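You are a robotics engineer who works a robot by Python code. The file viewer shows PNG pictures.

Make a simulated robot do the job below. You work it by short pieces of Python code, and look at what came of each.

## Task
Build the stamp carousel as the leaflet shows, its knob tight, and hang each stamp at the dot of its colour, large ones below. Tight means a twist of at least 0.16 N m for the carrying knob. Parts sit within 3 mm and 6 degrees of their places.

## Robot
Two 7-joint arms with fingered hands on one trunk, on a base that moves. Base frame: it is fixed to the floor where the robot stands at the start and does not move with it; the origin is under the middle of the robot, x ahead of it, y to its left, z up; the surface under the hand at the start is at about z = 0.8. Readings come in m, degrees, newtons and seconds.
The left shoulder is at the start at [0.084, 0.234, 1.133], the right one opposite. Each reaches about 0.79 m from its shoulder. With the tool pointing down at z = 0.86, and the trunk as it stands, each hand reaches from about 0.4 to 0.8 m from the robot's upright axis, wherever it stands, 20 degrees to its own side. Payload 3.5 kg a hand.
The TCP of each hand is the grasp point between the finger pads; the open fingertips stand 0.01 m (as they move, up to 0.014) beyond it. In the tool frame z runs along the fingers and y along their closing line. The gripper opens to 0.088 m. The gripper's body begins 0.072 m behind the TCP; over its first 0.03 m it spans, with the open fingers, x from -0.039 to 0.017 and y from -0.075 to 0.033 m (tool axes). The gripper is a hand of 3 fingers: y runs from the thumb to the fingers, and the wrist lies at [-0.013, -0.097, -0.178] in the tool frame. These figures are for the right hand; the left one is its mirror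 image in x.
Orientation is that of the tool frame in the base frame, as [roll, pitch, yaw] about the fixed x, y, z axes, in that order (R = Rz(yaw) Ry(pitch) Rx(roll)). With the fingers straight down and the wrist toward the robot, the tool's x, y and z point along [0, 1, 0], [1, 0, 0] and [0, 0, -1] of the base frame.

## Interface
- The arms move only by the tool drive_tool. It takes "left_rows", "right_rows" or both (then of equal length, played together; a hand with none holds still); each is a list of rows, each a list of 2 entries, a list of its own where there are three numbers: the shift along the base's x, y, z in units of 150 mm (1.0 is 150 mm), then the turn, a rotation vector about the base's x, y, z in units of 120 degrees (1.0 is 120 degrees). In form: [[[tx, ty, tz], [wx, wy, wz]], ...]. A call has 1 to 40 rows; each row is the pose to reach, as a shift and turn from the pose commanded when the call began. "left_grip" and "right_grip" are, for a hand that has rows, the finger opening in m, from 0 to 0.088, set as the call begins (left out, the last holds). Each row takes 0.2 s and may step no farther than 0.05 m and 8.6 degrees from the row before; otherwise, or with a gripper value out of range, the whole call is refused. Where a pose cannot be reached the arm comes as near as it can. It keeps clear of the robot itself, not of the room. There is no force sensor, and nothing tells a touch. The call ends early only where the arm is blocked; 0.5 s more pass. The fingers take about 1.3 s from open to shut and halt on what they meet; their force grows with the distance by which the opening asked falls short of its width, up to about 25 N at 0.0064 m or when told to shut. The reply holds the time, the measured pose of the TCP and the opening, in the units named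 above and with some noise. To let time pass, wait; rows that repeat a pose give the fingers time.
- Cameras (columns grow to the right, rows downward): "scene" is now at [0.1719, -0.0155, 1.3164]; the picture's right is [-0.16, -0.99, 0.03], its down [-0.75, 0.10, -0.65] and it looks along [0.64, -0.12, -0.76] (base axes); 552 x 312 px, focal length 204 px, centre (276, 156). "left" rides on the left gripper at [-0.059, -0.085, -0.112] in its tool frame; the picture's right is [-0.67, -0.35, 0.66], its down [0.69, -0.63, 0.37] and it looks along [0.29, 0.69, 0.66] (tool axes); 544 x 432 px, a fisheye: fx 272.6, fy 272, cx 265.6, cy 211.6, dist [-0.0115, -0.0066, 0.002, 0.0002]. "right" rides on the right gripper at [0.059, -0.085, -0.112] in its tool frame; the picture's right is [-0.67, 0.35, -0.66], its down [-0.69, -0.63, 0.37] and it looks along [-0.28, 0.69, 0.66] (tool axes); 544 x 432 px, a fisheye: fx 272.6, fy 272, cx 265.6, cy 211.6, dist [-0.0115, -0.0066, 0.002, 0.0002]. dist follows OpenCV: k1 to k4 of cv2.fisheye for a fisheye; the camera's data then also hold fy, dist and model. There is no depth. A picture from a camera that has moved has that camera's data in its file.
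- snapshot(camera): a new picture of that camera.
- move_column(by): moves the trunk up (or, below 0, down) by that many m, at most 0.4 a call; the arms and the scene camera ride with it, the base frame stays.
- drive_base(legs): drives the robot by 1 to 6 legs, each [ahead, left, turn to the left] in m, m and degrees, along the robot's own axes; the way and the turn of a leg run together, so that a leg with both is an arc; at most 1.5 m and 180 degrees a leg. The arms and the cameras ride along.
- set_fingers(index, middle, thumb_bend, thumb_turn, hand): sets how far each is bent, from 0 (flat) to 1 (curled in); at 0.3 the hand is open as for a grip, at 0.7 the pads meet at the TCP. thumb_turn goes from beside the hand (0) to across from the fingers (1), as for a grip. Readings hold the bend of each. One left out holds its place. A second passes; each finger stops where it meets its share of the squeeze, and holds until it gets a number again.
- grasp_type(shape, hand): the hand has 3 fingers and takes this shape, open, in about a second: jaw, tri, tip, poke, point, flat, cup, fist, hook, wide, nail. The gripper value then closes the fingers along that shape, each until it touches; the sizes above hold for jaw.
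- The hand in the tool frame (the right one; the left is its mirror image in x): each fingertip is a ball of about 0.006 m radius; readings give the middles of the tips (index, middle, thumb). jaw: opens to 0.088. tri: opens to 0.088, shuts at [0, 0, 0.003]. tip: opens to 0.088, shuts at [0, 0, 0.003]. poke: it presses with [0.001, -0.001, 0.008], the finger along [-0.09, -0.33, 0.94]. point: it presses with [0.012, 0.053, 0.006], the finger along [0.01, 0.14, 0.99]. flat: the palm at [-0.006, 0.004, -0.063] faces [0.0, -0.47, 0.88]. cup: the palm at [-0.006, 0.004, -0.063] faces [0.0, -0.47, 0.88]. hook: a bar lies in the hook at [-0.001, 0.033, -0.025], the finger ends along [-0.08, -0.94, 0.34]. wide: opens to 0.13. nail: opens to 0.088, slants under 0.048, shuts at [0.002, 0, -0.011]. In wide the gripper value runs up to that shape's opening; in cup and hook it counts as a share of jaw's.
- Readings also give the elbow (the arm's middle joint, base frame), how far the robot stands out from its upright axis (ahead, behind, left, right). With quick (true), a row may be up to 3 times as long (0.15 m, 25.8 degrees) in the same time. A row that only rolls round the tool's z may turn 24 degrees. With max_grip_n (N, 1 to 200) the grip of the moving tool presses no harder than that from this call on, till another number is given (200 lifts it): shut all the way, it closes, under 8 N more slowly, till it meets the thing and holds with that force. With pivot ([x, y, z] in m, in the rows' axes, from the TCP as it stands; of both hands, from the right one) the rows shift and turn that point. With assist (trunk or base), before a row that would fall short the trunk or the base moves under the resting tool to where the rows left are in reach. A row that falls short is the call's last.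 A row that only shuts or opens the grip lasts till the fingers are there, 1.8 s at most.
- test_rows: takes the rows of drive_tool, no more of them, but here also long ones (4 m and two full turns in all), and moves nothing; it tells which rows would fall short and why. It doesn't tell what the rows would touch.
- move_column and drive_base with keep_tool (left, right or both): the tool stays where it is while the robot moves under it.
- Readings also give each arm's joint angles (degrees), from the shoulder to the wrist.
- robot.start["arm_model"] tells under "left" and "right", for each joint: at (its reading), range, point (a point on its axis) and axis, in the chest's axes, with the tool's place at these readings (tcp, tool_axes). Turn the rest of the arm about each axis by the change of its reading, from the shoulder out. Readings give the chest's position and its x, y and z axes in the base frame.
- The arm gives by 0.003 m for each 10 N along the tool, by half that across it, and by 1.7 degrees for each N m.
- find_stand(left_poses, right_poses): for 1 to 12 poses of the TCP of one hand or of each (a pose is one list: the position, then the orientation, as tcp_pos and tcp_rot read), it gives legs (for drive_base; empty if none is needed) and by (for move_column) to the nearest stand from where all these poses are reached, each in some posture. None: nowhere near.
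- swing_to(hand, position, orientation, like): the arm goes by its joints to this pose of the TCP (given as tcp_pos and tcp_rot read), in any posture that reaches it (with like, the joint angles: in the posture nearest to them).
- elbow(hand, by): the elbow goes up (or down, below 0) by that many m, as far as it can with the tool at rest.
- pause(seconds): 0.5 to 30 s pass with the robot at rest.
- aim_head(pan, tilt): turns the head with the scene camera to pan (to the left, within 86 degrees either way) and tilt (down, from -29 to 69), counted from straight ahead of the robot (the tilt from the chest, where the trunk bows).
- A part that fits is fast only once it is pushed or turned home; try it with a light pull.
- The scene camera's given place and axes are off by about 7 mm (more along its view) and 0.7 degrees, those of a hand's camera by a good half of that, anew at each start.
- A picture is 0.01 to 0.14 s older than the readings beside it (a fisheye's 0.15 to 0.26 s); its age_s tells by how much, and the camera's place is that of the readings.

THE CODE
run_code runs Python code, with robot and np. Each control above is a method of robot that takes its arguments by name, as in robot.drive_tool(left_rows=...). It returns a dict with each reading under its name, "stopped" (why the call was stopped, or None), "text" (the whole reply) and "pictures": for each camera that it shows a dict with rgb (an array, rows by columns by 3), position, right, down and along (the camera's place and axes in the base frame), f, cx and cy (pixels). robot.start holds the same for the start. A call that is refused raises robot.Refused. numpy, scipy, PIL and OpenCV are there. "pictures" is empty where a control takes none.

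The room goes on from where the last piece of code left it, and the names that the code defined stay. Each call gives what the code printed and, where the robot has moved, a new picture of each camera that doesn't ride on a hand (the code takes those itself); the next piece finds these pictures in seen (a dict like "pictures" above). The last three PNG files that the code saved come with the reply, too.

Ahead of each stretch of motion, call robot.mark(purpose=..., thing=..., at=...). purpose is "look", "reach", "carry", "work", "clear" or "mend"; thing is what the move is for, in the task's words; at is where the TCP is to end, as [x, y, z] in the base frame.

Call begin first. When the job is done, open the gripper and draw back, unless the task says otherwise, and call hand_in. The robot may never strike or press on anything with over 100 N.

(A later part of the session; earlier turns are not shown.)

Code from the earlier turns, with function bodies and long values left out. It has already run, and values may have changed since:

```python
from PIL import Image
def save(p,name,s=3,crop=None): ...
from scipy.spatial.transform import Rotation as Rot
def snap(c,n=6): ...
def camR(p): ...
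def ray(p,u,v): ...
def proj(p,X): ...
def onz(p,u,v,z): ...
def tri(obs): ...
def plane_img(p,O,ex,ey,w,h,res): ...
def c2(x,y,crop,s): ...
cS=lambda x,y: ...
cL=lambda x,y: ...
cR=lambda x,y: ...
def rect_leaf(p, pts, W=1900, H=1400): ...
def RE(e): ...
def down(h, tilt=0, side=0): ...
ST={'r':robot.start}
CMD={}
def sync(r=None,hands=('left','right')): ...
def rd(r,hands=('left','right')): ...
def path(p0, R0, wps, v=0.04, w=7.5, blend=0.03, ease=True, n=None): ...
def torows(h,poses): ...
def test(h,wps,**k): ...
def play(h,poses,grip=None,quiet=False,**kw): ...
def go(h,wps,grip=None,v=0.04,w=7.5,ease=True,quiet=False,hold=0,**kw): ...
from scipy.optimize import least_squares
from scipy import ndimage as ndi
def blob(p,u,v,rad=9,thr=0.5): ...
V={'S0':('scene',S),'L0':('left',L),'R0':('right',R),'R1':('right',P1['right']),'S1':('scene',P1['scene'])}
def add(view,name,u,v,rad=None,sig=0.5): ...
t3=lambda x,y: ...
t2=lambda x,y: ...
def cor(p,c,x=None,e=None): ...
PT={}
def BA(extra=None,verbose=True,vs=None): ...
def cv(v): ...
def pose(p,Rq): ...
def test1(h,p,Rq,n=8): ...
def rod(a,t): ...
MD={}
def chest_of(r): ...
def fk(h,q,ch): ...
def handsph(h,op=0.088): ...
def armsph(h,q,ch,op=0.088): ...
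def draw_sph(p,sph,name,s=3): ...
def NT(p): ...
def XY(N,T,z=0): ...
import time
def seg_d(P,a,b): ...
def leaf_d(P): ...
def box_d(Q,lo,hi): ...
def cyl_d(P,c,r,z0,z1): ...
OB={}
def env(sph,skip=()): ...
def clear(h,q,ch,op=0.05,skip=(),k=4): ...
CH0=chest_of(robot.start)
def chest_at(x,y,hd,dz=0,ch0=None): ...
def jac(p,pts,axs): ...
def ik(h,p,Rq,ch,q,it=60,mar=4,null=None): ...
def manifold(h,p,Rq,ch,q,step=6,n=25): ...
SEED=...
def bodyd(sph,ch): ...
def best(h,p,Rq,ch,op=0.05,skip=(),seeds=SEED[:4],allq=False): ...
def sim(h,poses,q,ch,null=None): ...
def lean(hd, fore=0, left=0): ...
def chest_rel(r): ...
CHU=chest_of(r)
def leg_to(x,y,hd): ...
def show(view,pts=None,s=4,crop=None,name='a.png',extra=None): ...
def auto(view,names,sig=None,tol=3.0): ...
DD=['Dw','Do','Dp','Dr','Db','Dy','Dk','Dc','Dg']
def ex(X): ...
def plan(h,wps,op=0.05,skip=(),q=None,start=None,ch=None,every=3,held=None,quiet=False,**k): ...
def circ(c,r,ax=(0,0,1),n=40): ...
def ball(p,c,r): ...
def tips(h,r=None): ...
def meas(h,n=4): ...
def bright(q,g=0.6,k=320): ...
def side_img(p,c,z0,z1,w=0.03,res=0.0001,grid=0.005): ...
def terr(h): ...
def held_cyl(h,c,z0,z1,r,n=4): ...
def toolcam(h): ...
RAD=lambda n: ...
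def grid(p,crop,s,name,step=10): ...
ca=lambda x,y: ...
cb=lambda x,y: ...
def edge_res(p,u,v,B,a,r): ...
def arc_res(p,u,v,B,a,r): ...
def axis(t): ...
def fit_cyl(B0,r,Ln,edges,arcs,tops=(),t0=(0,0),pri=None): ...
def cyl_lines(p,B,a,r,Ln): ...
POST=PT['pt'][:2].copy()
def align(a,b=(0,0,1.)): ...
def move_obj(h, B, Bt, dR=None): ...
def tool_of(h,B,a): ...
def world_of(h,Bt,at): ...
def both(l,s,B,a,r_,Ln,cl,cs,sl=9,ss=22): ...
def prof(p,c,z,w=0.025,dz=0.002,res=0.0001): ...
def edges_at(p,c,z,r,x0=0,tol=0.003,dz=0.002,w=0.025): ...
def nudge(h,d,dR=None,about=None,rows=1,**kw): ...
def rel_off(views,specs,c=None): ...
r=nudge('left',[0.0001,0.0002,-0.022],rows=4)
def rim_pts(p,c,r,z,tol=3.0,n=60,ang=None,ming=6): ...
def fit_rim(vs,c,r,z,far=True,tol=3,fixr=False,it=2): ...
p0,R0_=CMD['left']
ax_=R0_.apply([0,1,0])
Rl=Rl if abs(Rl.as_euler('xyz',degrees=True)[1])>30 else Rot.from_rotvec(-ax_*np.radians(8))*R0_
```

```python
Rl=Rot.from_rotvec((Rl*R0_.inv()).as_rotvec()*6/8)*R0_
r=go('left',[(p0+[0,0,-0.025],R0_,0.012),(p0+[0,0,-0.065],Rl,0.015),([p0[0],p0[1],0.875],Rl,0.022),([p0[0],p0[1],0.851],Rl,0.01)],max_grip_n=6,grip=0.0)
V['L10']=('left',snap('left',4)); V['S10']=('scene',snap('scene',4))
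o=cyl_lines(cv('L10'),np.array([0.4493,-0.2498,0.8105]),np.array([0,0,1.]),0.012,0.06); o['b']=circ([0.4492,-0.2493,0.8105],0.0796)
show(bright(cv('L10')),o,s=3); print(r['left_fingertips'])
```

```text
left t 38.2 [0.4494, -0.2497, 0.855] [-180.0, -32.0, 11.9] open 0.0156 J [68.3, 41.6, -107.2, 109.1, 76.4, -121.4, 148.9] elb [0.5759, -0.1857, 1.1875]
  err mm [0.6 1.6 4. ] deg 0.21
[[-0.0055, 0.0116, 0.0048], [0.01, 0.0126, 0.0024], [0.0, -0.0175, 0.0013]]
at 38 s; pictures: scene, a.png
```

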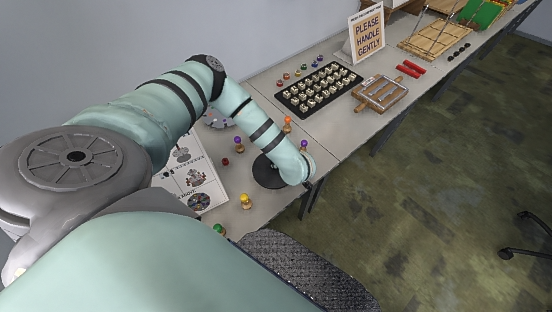

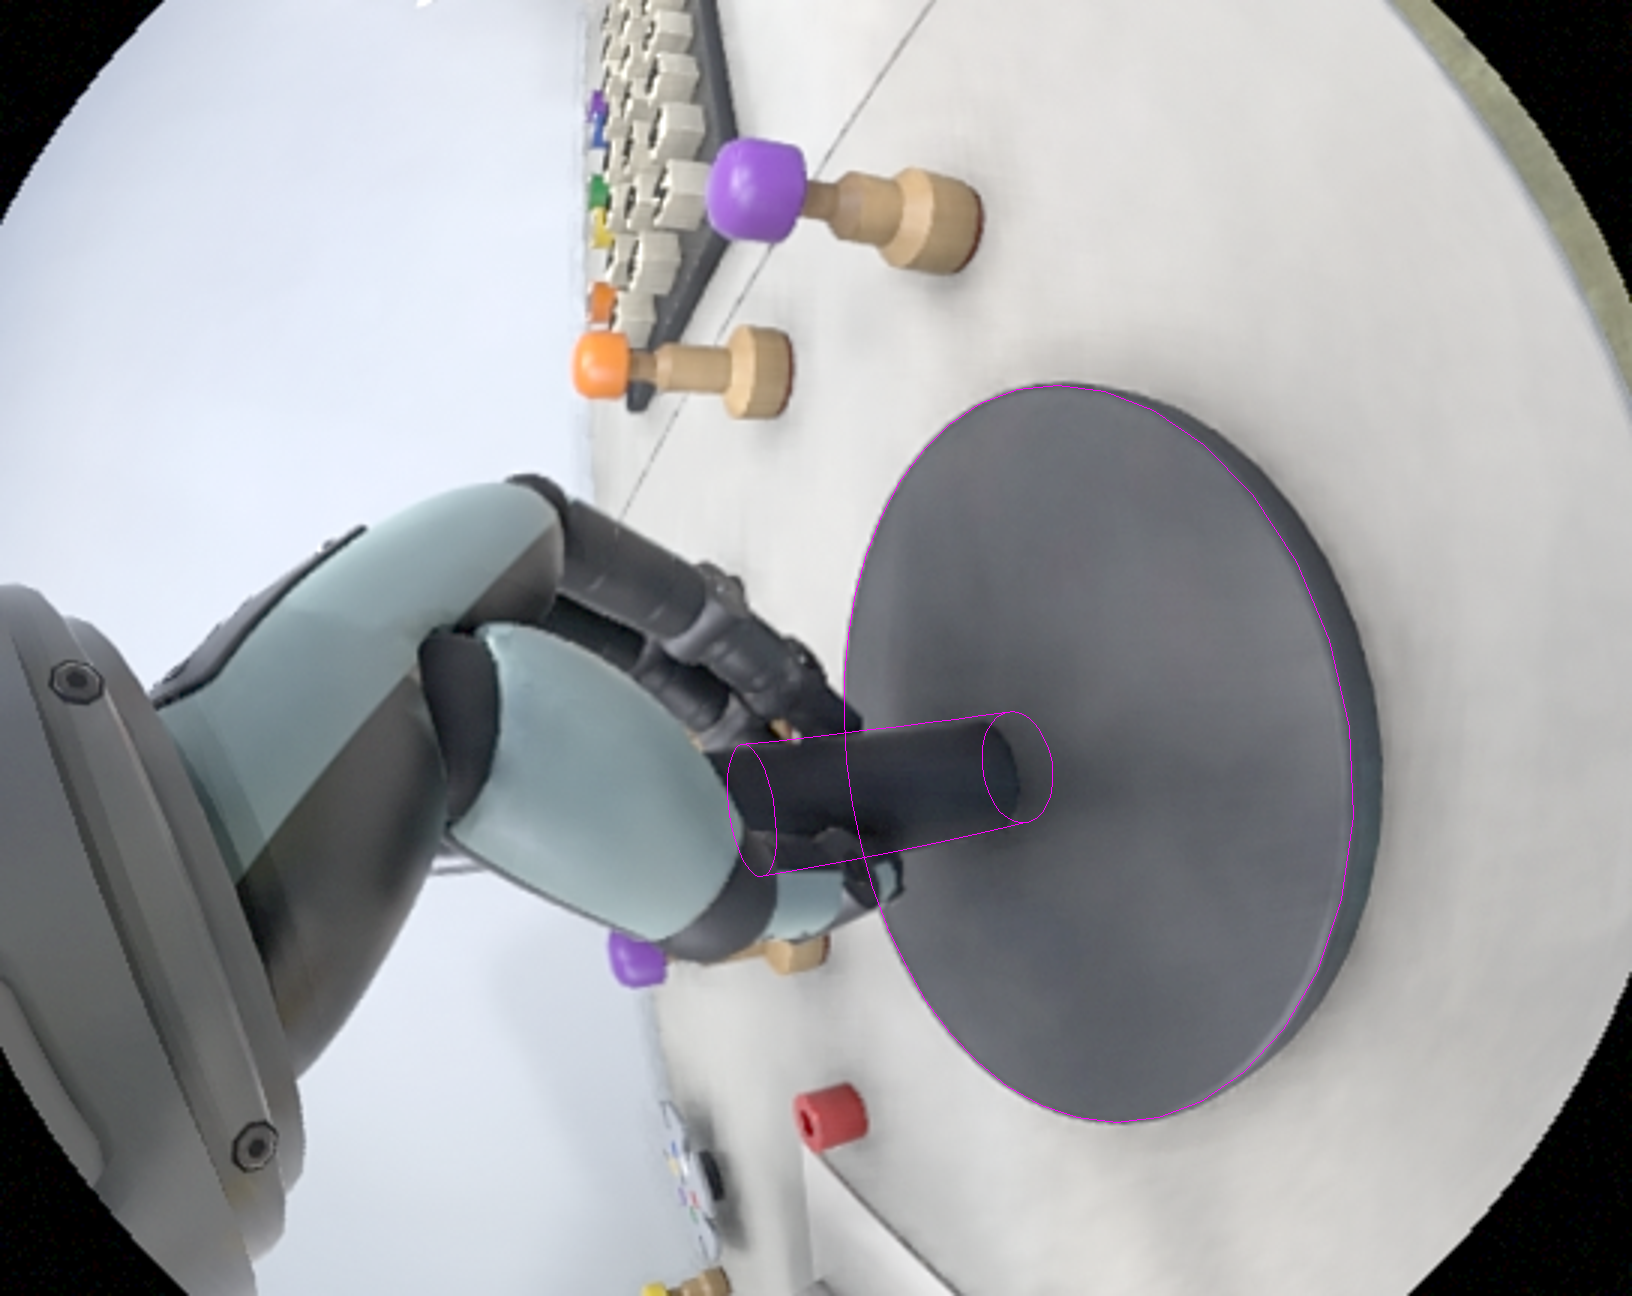

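```python
r=nudge('left',[0,0,-0.0065],rows=2)
V['L11']=('left',snap('left',6))
robot.mark(purpose='clear',thing='short sleeve',at=[0.38,-0.24,0.98])
p0,Rl=CMD['left']; zb=-Rl.apply([0,0,1])
r=play('left',[CMD['left']],grip=0.05,max_grip_n=200)
wps=[(p0+zb*0.05+[-0.01,0,0],Rl,0.025),(p0+[-0.075,0.005,0.12],lean(-82,0,-20))]
r=go('left',wps)
V['L12']=('left',snap('left',6)); V['S12']=('scene',snap('scene',6))
o=cyl_lines(cv('L12'),np.array([0.4493,-0.2498,0.8105]),np.array([0,0,1.]),0.012,0.06); o['b']=circ([0.4492,-0.2493,0.8105],0.0796)
show(bright(cv('L12'),0.8,280),o,s=3)
Image.fromarray(side_img(cv('L11'),PT['dc'],0.78,0.85,0.08,0.00012)).save('b.png')
```

```text
left t 38.8 [0.4482, -0.2497, 0.8493] [-180.0, -32.0, 11.9] open 0.0156 J [67.5, 41.0, -107.3, 108.0, 75.4, -120.8, 148.6] elb [0.5753, -0.1842, 1.1825]
  err mm [-0.6  1.6  4.8] deg 0.21
left t 40.4 [0.4481, -0.2497, 0.8476] [-179.9, -32.0, 11.9] open 0.0497 J [67.3, 40.9, -107.4, 107.9, 75.2, -120.6, 148.6] elb [0.5728, -0.1842, 1.1779]
  err mm [-0.7  1.6  3.1] deg 0.14
left t 42.0 [0.373, -0.2432, 0.9665] [-179.8, -19.9, 7.9] open 0.0497 J [81.0, 45.2, -98.5, 125.8, 89.1, -125.2, 155.4] elb [0.5673, -0.2031, 1.2552]
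  err mm [-0.8  3.1  2. ] deg 0.22
at 42 s; pictures: scene, a.png, b.png
```

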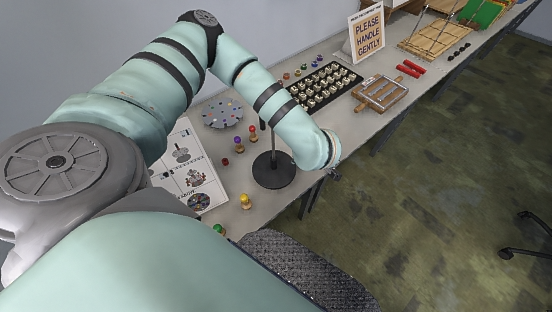

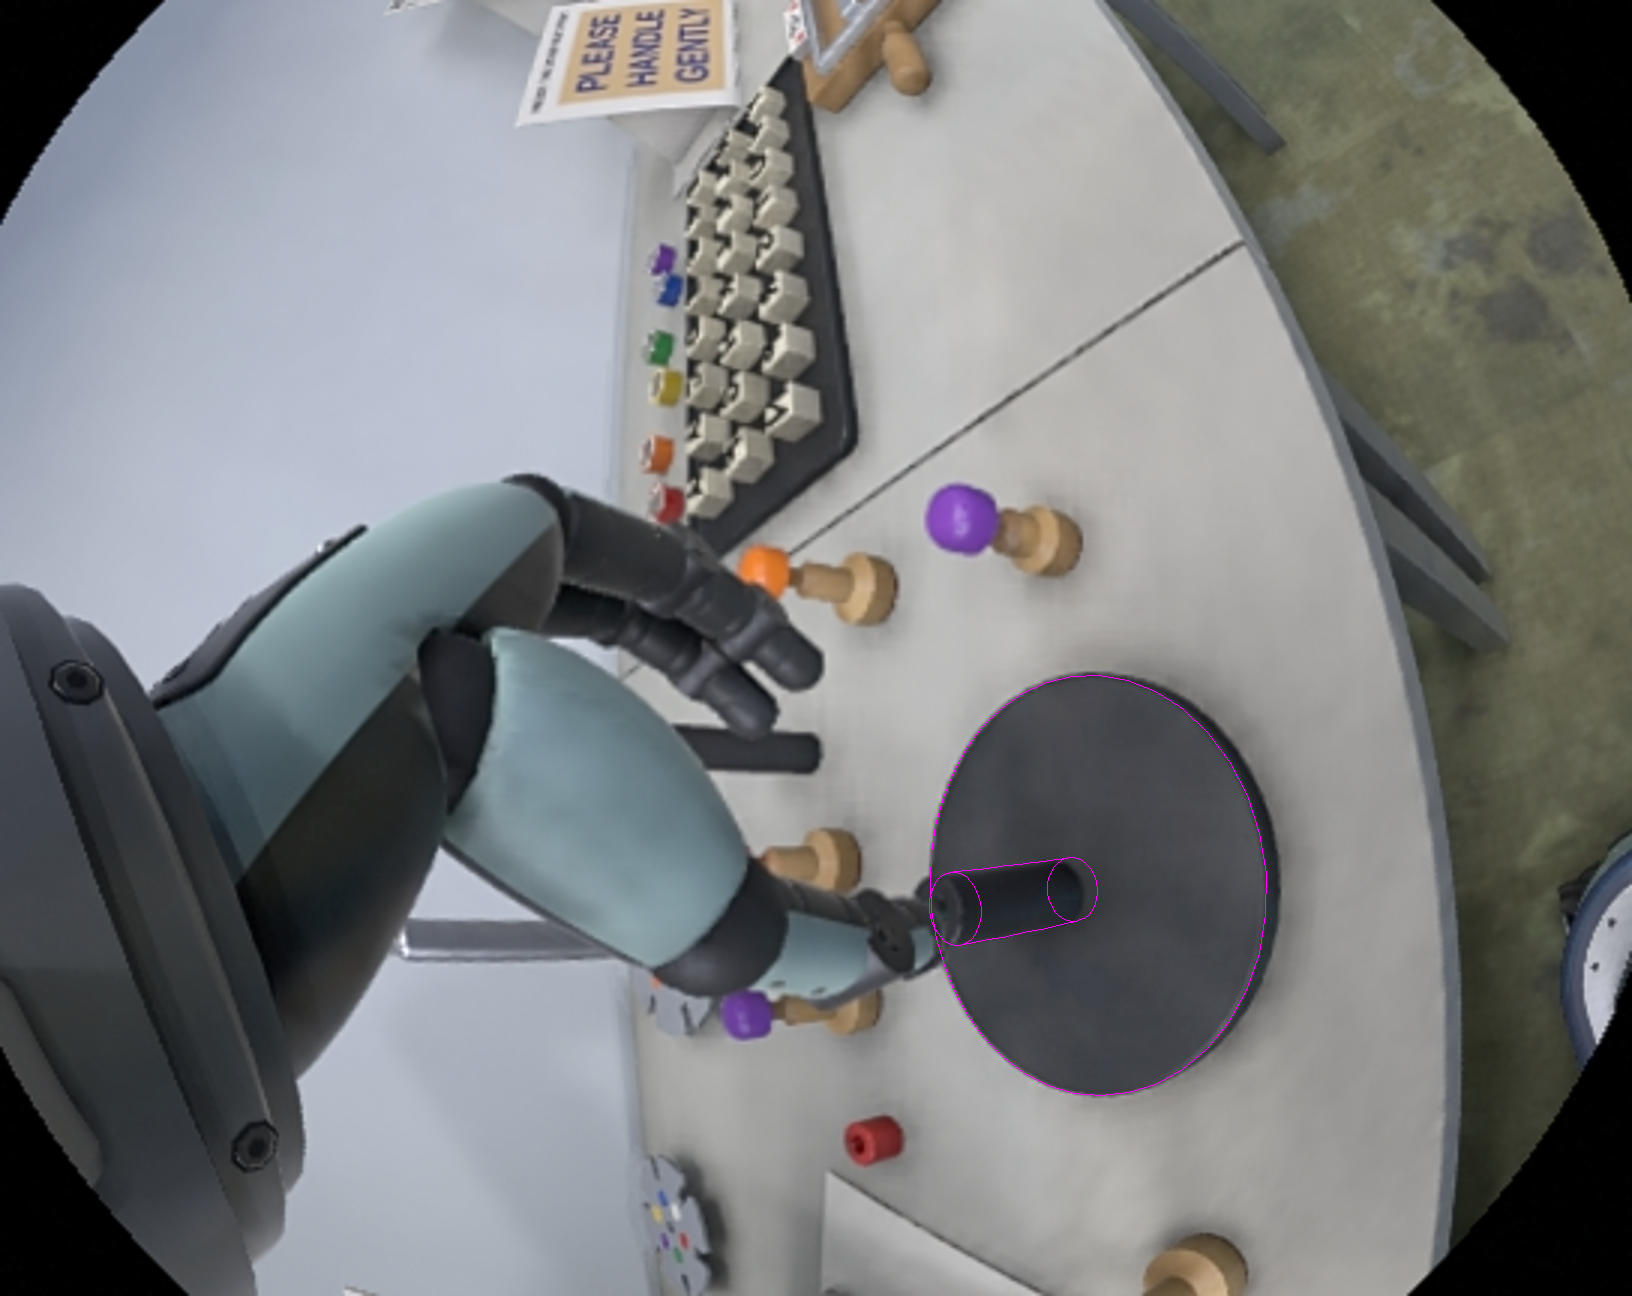

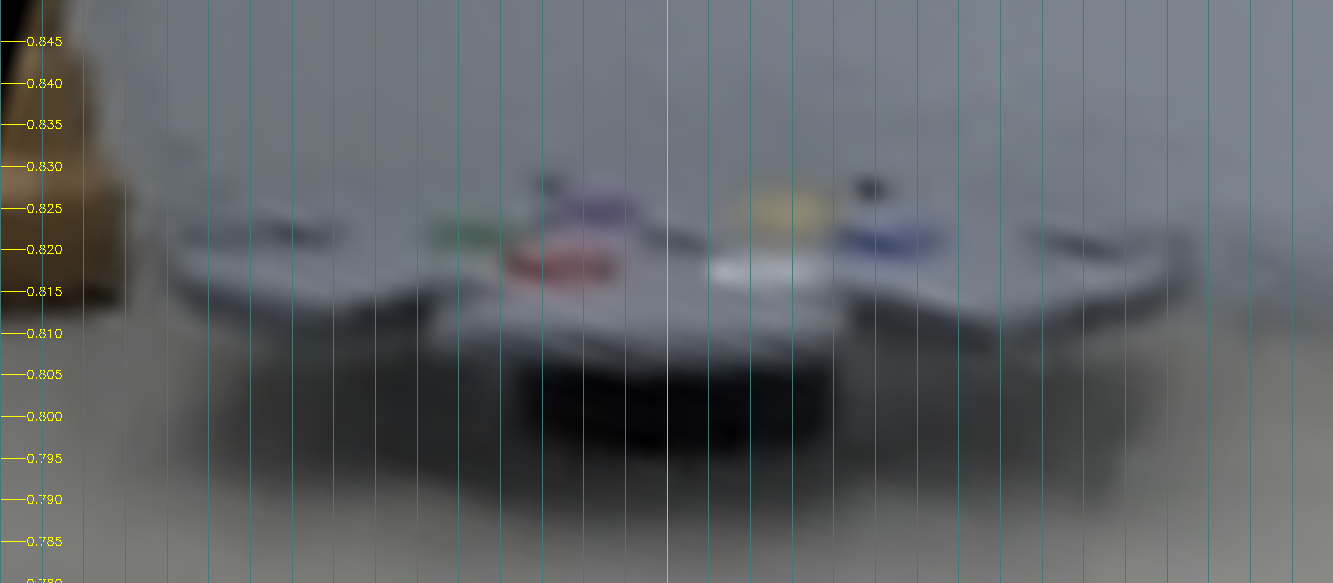

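```python
POST=np.array([0.4493,-0.2498]); OB['post']=(POST,.005,.8,1.046); OB['base']=(POST,.08,.8,.815); OB['slS']=(POST,.012,.8,.878)
for n in ['Lp','Lr','Ly','Lg','Lw','Lb','Lo','sg','sr','sp','sy','slL','red']: OB[n]=(PT[n][:2].copy(),)+OB[n][1:]
def palmup(phi,a): return down(phi+180,-(90-a))
print(palmup(0,25).as_matrix())
DC=PT['Dc'].copy(); print(DC,[round(np.degrees(np.arctan2(*(PT[n]-DC)[1::-1])),1) for n in DD if n!='Dc'],[round(np.linalg.norm((PT[n]-DC)[:2]),4) for n in DD if n!='Dc'])
print(fit_rim([cv('R1'),cv('L0'),cv('S6'),cv('S1')],DC,0.088,DC[2],tol=2))
uv_=lambda d:np.array([np.cos(np.radians(d)),np.sin(np.radians(d)),0])
SEEDR=[[60,50,-20,80,105,-125,-90],[60,50,-20,80,-60,100,60],[60,50,0,80,60,-100,-140],[60,50,0,80,-100,120,120],[50,40,-20,70,120,-100,150],[50,40,-20,70,-120,100,-150],[50,40,0,70,0,60,0],[50,40,0,70,0,-60,0]]
t0=time.time()
for st,c0 in [((0.15,-0.03,-10),CH0),((0.15,0.05,0),CH0),((0.15,0.05,0),CHU),((0.15,-0.05,10),CHU)]:
    x,y,_=XY(*st[:2]); ch=chest_at(x,y,st[2],0,c0); print(st,'shoulder',NT(fk('right',SEED[0],ch)[2][1]))
    for phi in (20,40,65):
        P_=np.array([*DC[:2],0.826])-0.066*uv_(phi)
        res=best('right',P_,palmup(phi,25),ch,op=0.025,skip=('D',),seeds=SEEDR,allq=True)
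        print('  pick',phi,len(res),[(int(c*1000),np.round(q).astype(int).tolist()) for c,q in res[:1]+res[len(res)//2:len(res)//2+1]+res[-1:]])
print(time.time()-t0)
```

```text
[[-0.     -0.4226  0.9063]
 [-1.      0.     -0.    ]
 [-0.     -0.9063 -0.4226]]
[ 0.7663 -0.3976  0.8227] [np.float64(87.9), np.float64(42.8), np.float64(132.6), np.float64(177.6), np.float64(-137.5), np.float64(-92.5), np.float64(-47.5), np.float64(-2.4)] [np.float64(0.0528), np.float64(0.0525), np.float64(0.0528), np.float64(0.0527), np.float64(0.0525), np.float64(0.0527), np.float64(0.0525), np.float64(0.0523)]
rim [ 0.7658 -0.3974  0.8232  0.089 ] n 91 rms 0.2846636584191297
[ 0.7658 -0.3974  0.8232  0.089 ]
(0.15, -0.03, -10) shoulder [ 0.2887 -0.2385  1.1211]
  pick 20 58 [(12, [43, 38, -20, 88, -160, 93, -29]), (12, [44, 39, -22, 88, 76, -92, -154]), (-14, [41, 10, 12, 88, 58, -116, -168])]
  pick 40 56 [(58, [96, 59, -116, 75, 145, -34, 146]), (58, [57, 53, -45, 74, -119, 73, -47]), (-33, [89, -10, 105, 75, -13, -105, 111])]
  pick 65 48 [(51, [66, 36, -24, 37, 104, -99, 134]), (51, [92, 43, -127, 37, -26, 68, -112]), (51, [64, 30, -3, 36, -160, 107, -114])]
(0.15, 0.05, 0) shoulder [ 0.3228 -0.1312  1.1211]
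  pick 20 59 [(12, [20, 44, 7, 98, -160, 100, -43]), (12, [20, 59, -6, 98, 86, -83, -160]), (-39, [27, 22, 26, 99, 73, -123, -168])]
  pick 40 41 [(58, [32, 74, -29, 83, 111, -67, 163]), (58, [73, 86, -94, 85, 136, -39, 143]), (16, [27, 41, 15, 83, -160, 111, -81])]
  pick 65 75 [(51, [49, 65, -36, 53, -104, 90, -105]), (41, [44, 46, 9, 52, -158, 117, -120]), (-1, [77, 22, 100, 53, 1, -128, 101])]
(0.15, 0.05, 0) shoulder [ 0.2851 -0.1488  1.272 ]
  pick 20 61 [(12, [21, 29, 4, 66, -160, 75, -53]), (12, [71, 56, -128, 67, 1, 8, -72]), (-38, [52, -4, 90, 67, 6, -87, 122])]
  pick 40 67 [(58, [69, 48, -141, 44, 19, 40, -113]), (58, [53, 55, -91, 44, -47, 41, -83]), (15, [51, 12, 86, 44, 9, -91, 110])]
  pick 65 0 []
(0.15, -0.05, 10) shoulder [ 0.3176 -0.2223  1.272 ]
  pick 20 81 [(12, [65, 63, -115, 76, 63, -11, -126]), (12, [75, 58, -133, 76, -6, -4, -48]), (-23, [55, -9, 97, 76, 1, -83, 122])]
  pick 40 68 [(58, [22, 43, -14, 60, 84, -66, 155]), (58, [52, 63, -93, 61, -53, 26, -59]), (21, [47, 4, 82, 61, 16, -96, 119])]
  pick 65 0 []
2.7532644271850586
at 42 s; pictures: none, as the robot has not moved
```

```python
def chest_h(dz):
    f=dz/0.14; c=CH0[0]+(CHU[0]-CH0[0])*f; M=Rot.from_rotvec(Rot.from_matrix(CHU[1]@CH0[1].T).as_rotvec()*f).as_matrix()@CH0[1]; return c,M
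def stand(N,T,hd,dz):
    x,y,_=XY(N,T); return chest_at(x,y,hd+0.4,0,chest_h(dz))
def margin(h,q): 
    rg=MD[h]['rng']; return min((q-rg[:,0]).min(),(rg[:,1]-q).min())
def seqsim(h,q,ch,start,wps,op=0.02,skip=(),v=0.025,w=6,held=None,sl=slice(0,None)):
    ps=path(*start,wps,v=v,w=w,ease=False); mm=999;cl=(999,);jm=0;bd=9
    for p,Rq in ps:
        q2,ok=ik(h,p,Rq,ch,q,mar=1,it=25)
        if not ok: return None
        jm=max(jm,np.abs(q2-q).max()); q=q2; mm=min(mm,margin(h,q)); sp=armsph(h,q,ch,op); e=env(sp,skip)
        cl=min(cl,min((round(float(v_[sl].min())*1000),n,int(v_[sl].argmin())) for n,v_ in e.items())); bd=min(bd,bodyd(sp,ch))
    return q,round(mm),cl,round(jm),round(bd*1000)
t0=time.time()
phi=65; PG=np.array([*DC[:2],0.826])-0.066*uv_(phi)
for st in [(0.15,0.0,0,0),(0.15,0.0,0,0.06),(0.15,-0.03,10,0.06)]:
    ch=stand(*st); print(st)
    res=best('right',PG,palmup(phi,25),ch,op=0.025,skip=('D',),seeds=[[66,36,-24,37,104,-99,134],[49,65,-36,53,-104,90,-105]],allq=True)
    res=[x for x in res if x[0]>0.04 and abs(x[1][5])>50 and -100<x[1][2]<-10]
    res.sort(key=lambda x:(np.sign(x[1][5]),x[1][2]))
    for c,q in res[::3]:
        o=seqsim('right',q,ch,(PG,palmup(phi,25)),[(PG+[0,0,0.06],palmup(phi,-8)),(PG+[-0.05,0,0.25],palmup(45,-8))],skip=('D','table'))
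        print('  ',np.round(q).astype(int),o and (np.round(o[0]).astype(int),o[1:]))
for st in [(0.0,0.0,0,0.06),(-0.05,0.05,-10,0.06),(0.0,0.15,-25,0.06),(0.1,0.2,-40,0.06)]:
    ch=stand(*st); print(st)
    for ph in (10,25,40):
        P_=np.array([*POST,1.08])-0.066*uv_(ph)
        res=best('right',P_,palmup(ph,-8),ch,op=0.01,skip=('D',),seeds=[[30,50,-24,100,104,-60,150],[30,65,-36,100,-104,90,-105],[30,50,-24,100,104,-60,-150]],allq=True)
        out=[]
        for c,q in res[::2]:
            o=seqsim('right',q,ch,(P_,palmup(ph,-8)),[(P_-[0,0,0.185],None)],op=0.01,skip=('D','base','slS','post'))
            if o: out.append((min(o[1],margin('right',q)),np.round(q).astype(int).tolist(),np.round(o[0]).astype(int).tolist(),o[2:]))
        out.sort(key=lambda x:-x[0])
        for sg in (1,-1): print('   ',ph,[x for x in out if x[1][5]*sg>0][:1])
print(time.time()-t0)
```

```text
(0.15, 0.0, 0, 0)
   [ 76  71 -95  57 159 -65 114] (array([ 20, 100, -13,  94, 163, -49, 131]), (1, (48, 'tray', 14), 12, 277))
   [ 66  70 -73  57 145 -71 123] (array([ 20, 100, -13,  94, 163, -49, 131]), (1, (48, 'tray', 14), 11, 278))
   [ 56  66 -51  57 133 -80 130] (array([ 20, 100, -13,  94, 163, -49, 131]), (1, (48, 'tray', 14), 10, 276))
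   [ 49  60 -29  56 120 -92 136] (array([ 17,  84,   6,  94, 141, -63, 152]), (18, (48, 'tray', 14), 10, 264))
   [  78   71  -98   57  -53   64 -102] (array([ 73, 108, -75,  97, -25,  45, -87]), (39, (48, 'tray', 14), 10, 276))
   [ 68  70 -77  57 -71  70 -97] (array([ 49, 107, -49,  96, -28,  46, -84]), (40, (48, 'tray', 14), 10, 280))
   [ 58  68 -56  57 -88  78 -96] (array([ 21, 101, -15,  95, -41,  49, -76]), (46, (48, 'tray', 14), 10, 278))
   [  51   62  -36   57 -106   87  -97] (array([ 18,  80,   9,  94, -79,  67, -61]), (46, (48, 'tray', 14), 10, 269))
   [  46   55  -18   56 -126   98 -101] (array([  25,   61,   22,   95, -109,   92,  -63]), (42, (48, 'tray', 14), 10, 255))
(0.15, 0.0, 0, 0.06)
   [ 65  56 -87  35 160 -70 108] None
   [ 60  55 -69  35 145 -75 113] None
   [ 55  52 -47  35 128 -81 118] None
   [ 51  47 -25  34 111 -90 122] None
   [  67   56  -94   35  -52   69 -112] None
   [  61   55  -73   35  -72   73 -109] None
   [  56   53  -53   35  -93   80 -108] None
   [  52   49  -33   35 -113   87 -109] None
   [  50   44  -14   34 -134   94 -113] None
(0.15, -0.03, 10, 0.06)
   [ 59  73 -88  54 160 -58 108] (array([-22,  95,  15,  97, 163, -40, 121]), (1, (48, 'tray', 14), 13, 283))
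   [ 50  71 -68  54 147 -63 116] (array([-22,  95,  15,  97, 163, -40, 121]), (1, (48, 'tray', 14), 12, 283))
   [ 41  67 -47  54 132 -71 123] (array([-22,  95,  15,  97, 163, -40, 121]), (1, (48, 'tray', 14), 12, 281))
   [ 34  60 -25  53 119 -82 129] (array([-11,  82,  18,  98, 140, -51, 142]), (18, (48, 'tray', 14), 12, 269))
   [  64   72  -99   54  -41   56 -106] (array([  50,  113,  -72,  101,    1,   37, -110]), (34, (48, 'tray', 14), 12, 288))
   [  54   72  -79   54  -59   60 -100] (array([  22,  114,  -46,  100,    6,   37, -113]), (33, (48, 'tray', 14), 12, 290))
   [ 45  70 -58  54 -77  67 -97] (array([-37, 104,  21,  96, -15,  37, -96]), (29, (48, 'tray', 14), 29, 286))
   [ 38  65 -38  53 -95  75 -96] (array([-14,  86,  17,  97, -60,  47, -68]), (41, (48, 'tray', 14), 12, 278))
   [  33   58  -19   53 -114   85  -99] (array([ -1,  65,  26,  98, -95,  71, -61]), (41, (48, 'tray', 14), 12, 266))
(0.0, 0.0, 0, 0.06)
    10 []
    10 []
    25 []
    25 []
    40 [(np.float64(7.691053417469931), [-47, 90, 40, 136, -82, 20, -24], [-13, 76, -19, 121, -84, 7, -46], ((13, 'sp', 9), 13, 210))]
    40 [(np.float64(8.170230753396481), [-56, 93, 46, 136, 113, -15, 160], [-12, 78, -21, 122, 105, -5, 133], ((13, 'sp', 9), 14, 209))]
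(-0.05, 0.05, -10, 0.06)
    10 []
    10 []
    25 [(np.float64(11.229216999890866), [1, 90, 0, 133, -119, 30, 12], [3, 67, -26, 117, -136, 18, 3], ((45, 'sp', 6), 5, 209))]
    25 [(np.float64(10.788327926531878), [7, 103, -13, 133, 59, -15, -136], [7, 71, -32, 117, 40, -14, -153], ((45, 'sp', 6), 6, 209))]
    40 [(np.float64(25.147446267101813), [6, 83, 1, 119, -79, 43, -45], [5, 62, -17, 104, -83, 38, -68], ((13, 'sp', 9), 4, 264))]
    40 [(np.float64(23.09810367891359), [9, 97, -12, 119, 141, -28, 138], [9, 70, -27, 104, 127, -28, 121], ((13, 'sp', 9), 4, 271))]
(0.0, 0.15, -25, 0.06)
    10 [(np.float64(5.279811693032514), [11, 54, 5, 139, -141, 74, -10], [-4, 40, -9, 121, -141, 46, -27], ((51, 'table', 10), 4, 168))]
    10 [(np.float64(4.226762181247523), [27, 98, -30, 140, 48, -28, -119], [12, 69, -39, 122, 18, -22, -129], ((51, 'table', 10), 5, 169))]
    25 [(np.float64(18.38881836901622), [11, 71, 2, 126, -102, 54, -31], [4, 54, -15, 110, -102, 41, -55], ((45, 'sp', 6), 4, 230))]
    25 [(np.float64(16.389811828941262), [46, 103, -52, 128, 136, -15, 140], [22, 77, -49, 111, 129, -10, 117], ((45, 'sp', 6), 4, 235))]
    40 [(np.float64(33.69105262787815), [20, 69, -2, 110, -86, 69, -63], [13, 53, -14, 95, -89, 62, -86], ((13, 'sp', 9), 4, 257))]
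    40 [(np.float64(23.948240572581398), [22, 80, -13, 110, 140, -56, 144], [15, 59, -21, 95, 130, -55, 122], ((13, 'sp', 9), 3, 267))]
(0.1, 0.2, -40, 0.06)
    10 []
    10 []
    25 [(np.float64(16.09107000787789), [16, 57, 3, 128, -106, 74, -46], [4, 45, -11, 112, -107, 61, -72], ((45, 'sp', 6), 4, 204))]
    25 [(np.float64(15.301426346806181), [28, 92, -28, 129, 133, -32, 145], [17, 68, -38, 112, 121, -30, 124], ((45, 'sp', 6), 4, 207))]
    40 [(np.float64(31.310259507057964), [25, 47, 5, 113, -108, 100, -73], [14, 38, -5, 97, -111, 89, -97], ((13, 'sp', 9), 3, 207))]
    40 [(np.float64(17.553226462814337), [26, 63, -7, 113, 138, -79, 154], [15, 46, -13, 97, 125, -79, 131], ((13, 'sp', 9), 3, 228))]
12.743452072143555
at 42 s; pictures: none, as the robot has not moved
```

```python
for st in [(0.16,-0.02,22,0.14),(0.16,-0.02,30,0.14),(0.16,-0.06,22,0.14),(0.16,-0.05,15,0.14)]:
    ch=stand(*st); print(st,NT(fk('right',SEED[0],ch)[2][1]))
    res=best('right',PG,palmup(phi,25),ch,op=0.025,skip=('D',),seeds=[[66,36,-24,37,104,-99,134],[49,65,-36,53,-104,90,-105]],allq=True)
    res=[x for x in res if x[0]>0.04 and abs(x[1][5])>30 and -100<x[1][2]<0]
    res.sort(key=lambda x:(np.sign(x[1][5]),x[1][2]))
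    for c,q in res[::3]:
        o=seqsim('right',q,ch,(PG,palmup(phi,25)),[(PG+[0,0,0.06],palmup(phi,-8)),(PG+[-0.03,0,0.27],palmup(60,-8))],skip=('D','table'))
        print('  ',np.round(q).astype(int),o and (np.round(o[0]).astype(int),o[1:]))
for st in [(-0.02,0.05,-15,0.14),(0.0,0.1,-25,0.14),(0.0,0.1,-10,0.14),(0.0,0.12,0,0.14)]:
    ch=stand(*st); print(st)
    for ph in (32,):
        P_=np.array([*POST,1.08])-0.066*uv_(ph)
        res=best('right',P_,palmup(ph,-8),ch,op=0.01,skip=('D',),seeds=[[30,50,-24,100,104,-60,150],[30,65,-36,100,-104,90,-105]],allq=True)
        out=[]
        for c,q in res[::2]:
            o=seqsim('right',q,ch,(P_,palmup(ph,-8)),[(P_-[0,0,0.185],None)],op=0.01,skip=('D','base','slS','post'))
            if o: out.append((round(min(o[1],margin('right',q))),np.round(q).astype(int).tolist(),np.round(o[0]).astype(int).tolist(),o[2:]))
        out.sort(key=lambda x:-x[0])
        for sg in (1,-1): print('   ',ph,[x for x in out if x[1][5]*sg>0][:1])
```

```text
(0.16, -0.02, 22, 0.14) [ 0.3607 -0.1523  1.272 ]
   [ 28  69 -65  42 160 -58  98] None
   [ 22  66 -46  42 144 -62 105] None
   [ 17  61 -24  42 127 -70 111] None
   [ 15  54  -3  41 110 -79 115] None
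   [  36   71  -85   43  -32   55 -119] None
   [  28   69  -64   42  -51   58 -113] None
   [  21   66  -44   42  -71   63 -109] None
   [  17   61  -25   42  -91   70 -107] None
   [  15   55   -6   41 -112   78 -109] None
(0.16, -0.02, 30, 0.14) [ 0.3772 -0.1231  1.272 ]
   [  8  75 -48  49 160 -55  96] (array([-43,  70,  36,  82, 163, -72, 116]), (1, (47, 'tray', 15), 13, 289))
   [  2  70 -28  48 143 -61 104] (array([-43,  70,  36,  82, 163, -72, 116]), (1, (47, 'tray', 15), 13, 289))
   [ -1  63  -8  48 126 -69 112] (array([-41,  69,  37,  82, 161, -73, 118]), (3, (47, 'tray', 15), 13, 285))
   [  27   79  -89   50  -12   51 -128] (array([   2,  117,  -70,   84,   23,   77, -158]), (14, (47, 'tray', 15), 13, 302))
   [  17   78  -69   49  -30   52 -120] (array([ -29,  120,  -45,   82,   30,   82, -164]), (8, (47, 'tray', 15), 13, 300))
   [   9   75  -48   49  -49   55 -113] (array([ -65,   89,   29,   80,  -15,   63, -126]), (1, (47, 'tray', 15), 20, 297))
   [   2   70  -29   49  -68   60 -108] (array([ -56,   82,   30,   81,  -30,   64, -117]), (10, (47, 'tray', 15), 13, 293))
   [  -1   64  -10   48  -89   68 -106] (array([ -42,   70,   36,   82,  -59,   72, -103]), (23, (47, 'tray', 15), 13, 288))
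(0.16, -0.06, 22, 0.14) [ 0.3607 -0.1923  1.272 ]
   [ 34  68 -72  45 160 -53 101] (array([-20,  82,  11,  83, 163, -61, 115]), (1, (47, 'tray', 15), 13, 267))
   [ 28  66 -56  44 146 -57 107] (array([-20,  82,  11,  83, 163, -61, 115]), (1, (47, 'tray', 15), 13, 267))
   [ 22  61 -34  44 129 -65 114] (array([-20,  82,  11,  83, 163, -61, 115]), (1, (47, 'tray', 15), 13, 265))
   [ 18  55 -13  44 113 -74 119] (array([-14,  69,  22,  83, 145, -73, 131]), (19, (47, 'tray', 15), 13, 258))
   [  42   69  -92   45  -28   50 -114] (array([  23,  108,  -65,   85,    5,   57, -133]), (24, (47, 'tray', 15), 13, 276))
   [  34   68  -72   45  -48   53 -107] (array([  -2,  106,  -36,   84,    2,   56, -130]), (23, (47, 'tray', 15), 13, 275))
   [  27   66  -52   44  -68   58 -103] (array([ -23,   96,   -3,   83,  -20,   55, -114]), (23, (47, 'tray', 15), 13, 272))
   [  21   61  -32   44  -88   65 -101] (array([-20,  80,  13,  83, -53,  62, -96]), (23, (47, 'tray', 15), 13, 267))
   [  18   55  -13   44 -108   74 -102] (array([-12,  66,  24,  83, -82,  77, -89]), (23, (47, 'tray', 15), 13, 261))
(0.16, -0.05, 15, 0.14) [ 0.3431 -0.2058  1.272 ]
   [ 44  58 -77  32 160 -61 101] None
   [ 38  56 -55  32 141 -65 107] None
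   [ 34  52 -34  32 123 -72 112] None
   [ 32  47 -12  31 104 -79 115] None
   [  48   58  -92   32  -37   58 -115] None
   [  43   57  -72   32  -58   61 -110] None
   [  37   55  -52   32  -78   66 -108] None
   [  34   51  -32   32  -99   72 -108] None
   [  32   47  -12   32 -120   79 -110] None
(-0.02, 0.05, -15, 0.14)
    32 [(23, [21, 81, -36, 121, -102, 21, -16], [11, 56, -40, 96, -79, 19, -67], ((32, 'sp', 9), 10, 221))]
    32 []
(0.0, 0.1, -25, 0.14)
    32 [(30, [15, 56, -14, 114, -107, 56, -46], [10, 40, -23, 89, -98, 47, -79], ((32, 'sp', 9), 5, 198))]
    32 [(29, [41, 81, -57, 115, 122, -19, 141], [20, 54, -46, 89, 128, -27, 109], ((32, 'sp', 9), 5, 226))]
(0.0, 0.1, -10, 0.14)
    32 [(20, [-10, 98, -18, 124, -13, 8, -95], [0, 68, -38, 99, -29, 15, -110], ((32, 'sp', 9), 7, 246))]
    32 [(20, [-17, 85, -3, 124, 116, -20, 145], [-10, 52, -16, 99, 116, -31, 116], ((32, 'sp', 9), 5, 246))]
(0.0, 0.12, 0, 0.14)
    32 [(17, [-19, 29, 40, 127, -122, 89, -67], [-20, 17, 29, 101, -119, 76, -96], ((32, 'sp', 9), 4, 131))]
    32 [(18, [-43, 63, 28, 126, 116, -38, 145], [-27, 41, 7, 101, 116, -44, 115], ((32, 'sp', 9), 4, 229))]
at 42 s; pictures: none, as the robot has not moved
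```

```python
ch=stand(0.15,-0.02,8,0.04)
for q0_ in ([49,60,-29,56,120,-92,136],[51,62,-36,57,-106,87,-97]):
    q,ok=ik('right',PG,palmup(phi,25),ch,q0_); o=seqsim('right',q,ch,(PG,palmup(phi,25)),[(PG+[0,0,0.06],palmup(phi,-8)),(PG+[-0.03,0,0.27],palmup(60,-8))],skip=('D','table'))
    print(np.round(q),ok,o)
robot.mark(purpose='clear',thing='short sleeve',at=[0.36,-0.26,1.22])
wps=[([0.36,-0.26,1.22],down(-100))]
plan('left',wps,every=6)
r=go('left',wps)
x,y,_=XY(0.15,-0.02); lg=leg_to(x,y,8); print(lg)
robot.mark(purpose='reach',thing='large disc',at=list(map(float,PG)))
r=robot.drive_base(legs=[lg]); rd(r); sync(r); print(r['robot x, y, heading'])
```

```text
[ 36.  62. -25.  56. 120. -84. 131.] True (array([ 16.5828,  81.7982,   4.0861,  78.6127, 156.0858, -81.6698, 139.0809]), 8, (47, 'tray', 15), 7, 273)
[  38.   65.  -32.   56. -102.   80.  -96.] True (array([ 16.5562,  81.6171,   4.3427,  78.6691, -71.0174,  81.8251, -87.5539]), 44, (47, 'tray', 15), 7, 278)
0 [ 0.373 -0.247  0.979]  [  81   47  -97  126   89 -124  153] elbz 1.26 [(57, 'post', 1), (109, 'slS', 1)] arm (74, 'post', 13) body 110
6 [ 0.368 -0.252  1.064]  [  87   58  -86  135   93 -117  140] elbz 1.31 [(68, 'post', 1), (190, 'leaf', 24)] arm (119, 'post', 13) body 104
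12 [ 0.364 -0.256  1.149]  [  92   68  -74  136  101 -108  124] elbz 1.35 [(123, 'post', 2), (219, 'leaf', 23)] arm (190, 'post', 13) body 102
17 [ 0.36 -0.26  1.22]  [  95   74  -64  133  110 -102  111] elbz 1.37 [(183, 'post', 2), (236, 'leaf', 22)] arm (236, 'leaf', 22) body 127
left t 44.1 [0.3589, -0.2595, 1.2216] [179.9, -0.1, -9.7] open 0.0498 J [95.5, 74.4, -63.5, 133.4, 110.7, -103.0, 111.4] elb [0.6715, -0.1268, 1.3764]
  err mm [-1.1  0.5  1.6] deg 0.33
[0.08546792186522968, -0.2938978618431288, 104.7]
left t 49.1 [0.4955, 0.1257, 1.2216] [179.8, -0.2, 94.5] open 0.0498 J [95.5, 74.4, -63.5, 133.5, 110.6, -103.0, 111.5] elb [0.2902, 0.3957, 1.3777]
right t 49.1 [0.7978, -0.3335, 1.3046] [177.1, 3.3, 147.5] open 0.0875 J [97.9, 42.6, -7.1, 15.8, 96.0, -115.9, -19.0] elb [0.477, -0.3717, 1.3727]
[0.122, -0.0857, 7.5]
at 49 s; pictures: scene
```

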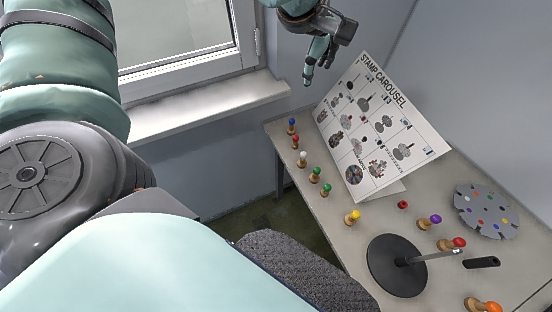

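```python
r=robot.move_column(by=-0.10); rd(r); sync(r); print(r['chest position'],r['chest axes'])
r=robot.aim_head(pan=-36,tilt=40); ST['r']=r; sync(r)
ch=chest_of(r)
def jsim(h,q0,q1,ch,op=0.088,skip=(),n=12,held=None):
    for t in np.linspace(0,1,n+1):
        q=np.array(q0)*(1-t)+np.array(q1)*t; sp=armsph(h,q,ch,op); p,Rm,_,_=fk(h,q,ch)
        if held is not None: sp=np.vstack([sp,np.c_[p+held[:,:3]@Rm.T,held[:,3]]])
        e=env(sp,skip); print('%.2f'%t,np.round(p,3),sorted((round(float(v.min())*1000),n_,int(v.argmin())) for n_,v in e.items())[:2],round(bodyd(sp,ch)*1000))
PV=PG-0.045*uv_(phi)+[0,0,0.05]
qv,ok=ik('right',PV,palmup(phi,30),ch,[36,62,-15,56,112,-88,135]); print(qv,ok)
jsim('right',r['right_joint angles'],qv,ch)
```

```text
left t 51.0 [0.4955, 0.1266, 1.1239] [179.9, -0.2, 94.5] open 0.0498 J [108.3, 79.3, -69.5, 138.5, 113.2, -100.2, 114.1] elb [0.3, 0.4014, 1.2961]
right t 51.0 [0.7958, -0.334, 1.2053] [177.2, 3.2, 147.3] open 0.0875 J [89.4, 44.8, 3.4, 43.1, 104.5, -133.2, 3.2] elb [0.5093, -0.3947, 1.2121]
[0.1342, -0.0794, 1.1631] [[0.9835, 0.1296, -0.126], [-0.1306, 0.9914, 0.0002], [0.1249, 0.0163, 0.992]]
[ 36.3979  64.7895 -16.9746  57.9503 117.7358 -97.7918 138.964 ] True
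0.00 [ 0.793 -0.333  1.207] [(98, 'back', 15), (130, 'post', 22)] 212
0.08 [ 0.791 -0.343  1.178] [(88, 'back', 15), (127, 'post', 22)] 220
0.17 [ 0.789 -0.354  1.15 ] [(79, 'back', 15), (125, 'post', 22)] 228
0.25 [ 0.786 -0.364  1.123] [(69, 'back', 7), (125, 'post', 22)] 235
0.33 [ 0.783 -0.374  1.096] [(61, 'back', 7), (127, 'post', 22)] 242
0.42 [ 0.78  -0.385  1.07 ] [(57, 'back', 7), (130, 'post', 22)] 248
0.50 [ 0.776 -0.398  1.043] [(56, 'back', 6), (135, 'post', 22)] 254
0.58 [ 0.772 -0.411  1.016] [(55, 'back', 6), (141, 'post', 22)] 259
0.67 [ 0.766 -0.426  0.989] [(58, 'back', 6), (120, 'D', 1)] 265
0.75 [ 0.758 -0.442  0.961] [(66, 'back', 6), (89, 'D', 1)] 270
0.83 [ 0.748 -0.459  0.933] [(57, 'back', 17), (59, 'D', 1)] 276
0.92 [ 0.735 -0.478  0.904] [(35, 'D', 1), (51, 'back', 17)] 281
1.00 [ 0.719 -0.498  0.876] [(25, 'table', 1), (39, 'D', 0)] 287
at 53 s; pictures: scene
```

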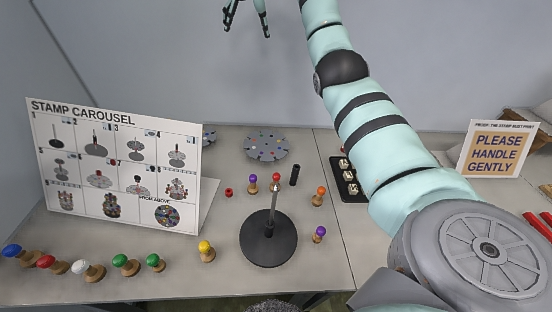

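```python
def jwps(h,q0,q1,ch,end,n=10,start=None):
    start=start or CMD[h]; F=[fk(h,np.array(q0)*(1-t)+np.array(q1)*t,ch)[:2] for t in np.linspace(0,1,n+1)]
    e0=start[0]-F[0][0]; e1=end[0]-F[-1][0]
    r0=(start[1]*Rot.from_matrix(F[0][1]).inv()).as_rotvec(); r1=(end[1]*Rot.from_matrix(F[-1][1]).inv()).as_rotvec()
    return [(p+e0*(1-t)+e1*t,Rot.from_rotvec(r0*(1-t)+r1*t)*Rot.from_matrix(M)) for (p,M),t in list(zip(F,np.linspace(0,1,n+1)))[1:]]
wps=jwps('right',ST['r']['right_joint angles'],qv,ch,(PV,palmup(phi,30)))
r=test('right',wps)
if 'every row is in reach' in r['text']:
    r=go('right',wps,grip=0.026); print(r['right_bend'],r['right_fingertips'])
    V['R13']=('right',snap('right',8)); V['S13']=('scene',snap('scene',8))
    show('R13',s=3); show('S13',s=9,crop=(220,100,380,220),name='b.png')
```

```text
every row is in reach
right fingertips at the last pose, as now bent (base frame): [[0.716, -0.521, 0.832], [0.704, -0.515, 0.83], [0.732, -0.475, 0.918]]
right t 58.3 [0.7182, -0.4989, 0.8755] [-119.9, 0.0, -24.7] open 0.025 J [34.0, 56.7, 0.5, 59.4, 108.4, -110.4, 143.8] elb [0.3807, -0.5254, 1.0321]
  err mm [-1.2 -0.7 -0.5] deg 0.32
[0.59, 0.58, 0.59, 1.0] [[0.0054, 0.0189, 0.003], [-0.0089, 0.0192, 0.0026], [-0.0005, -0.0199, 0.0029]]
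at 58 s; pictures: scene, a.png, b.png
```

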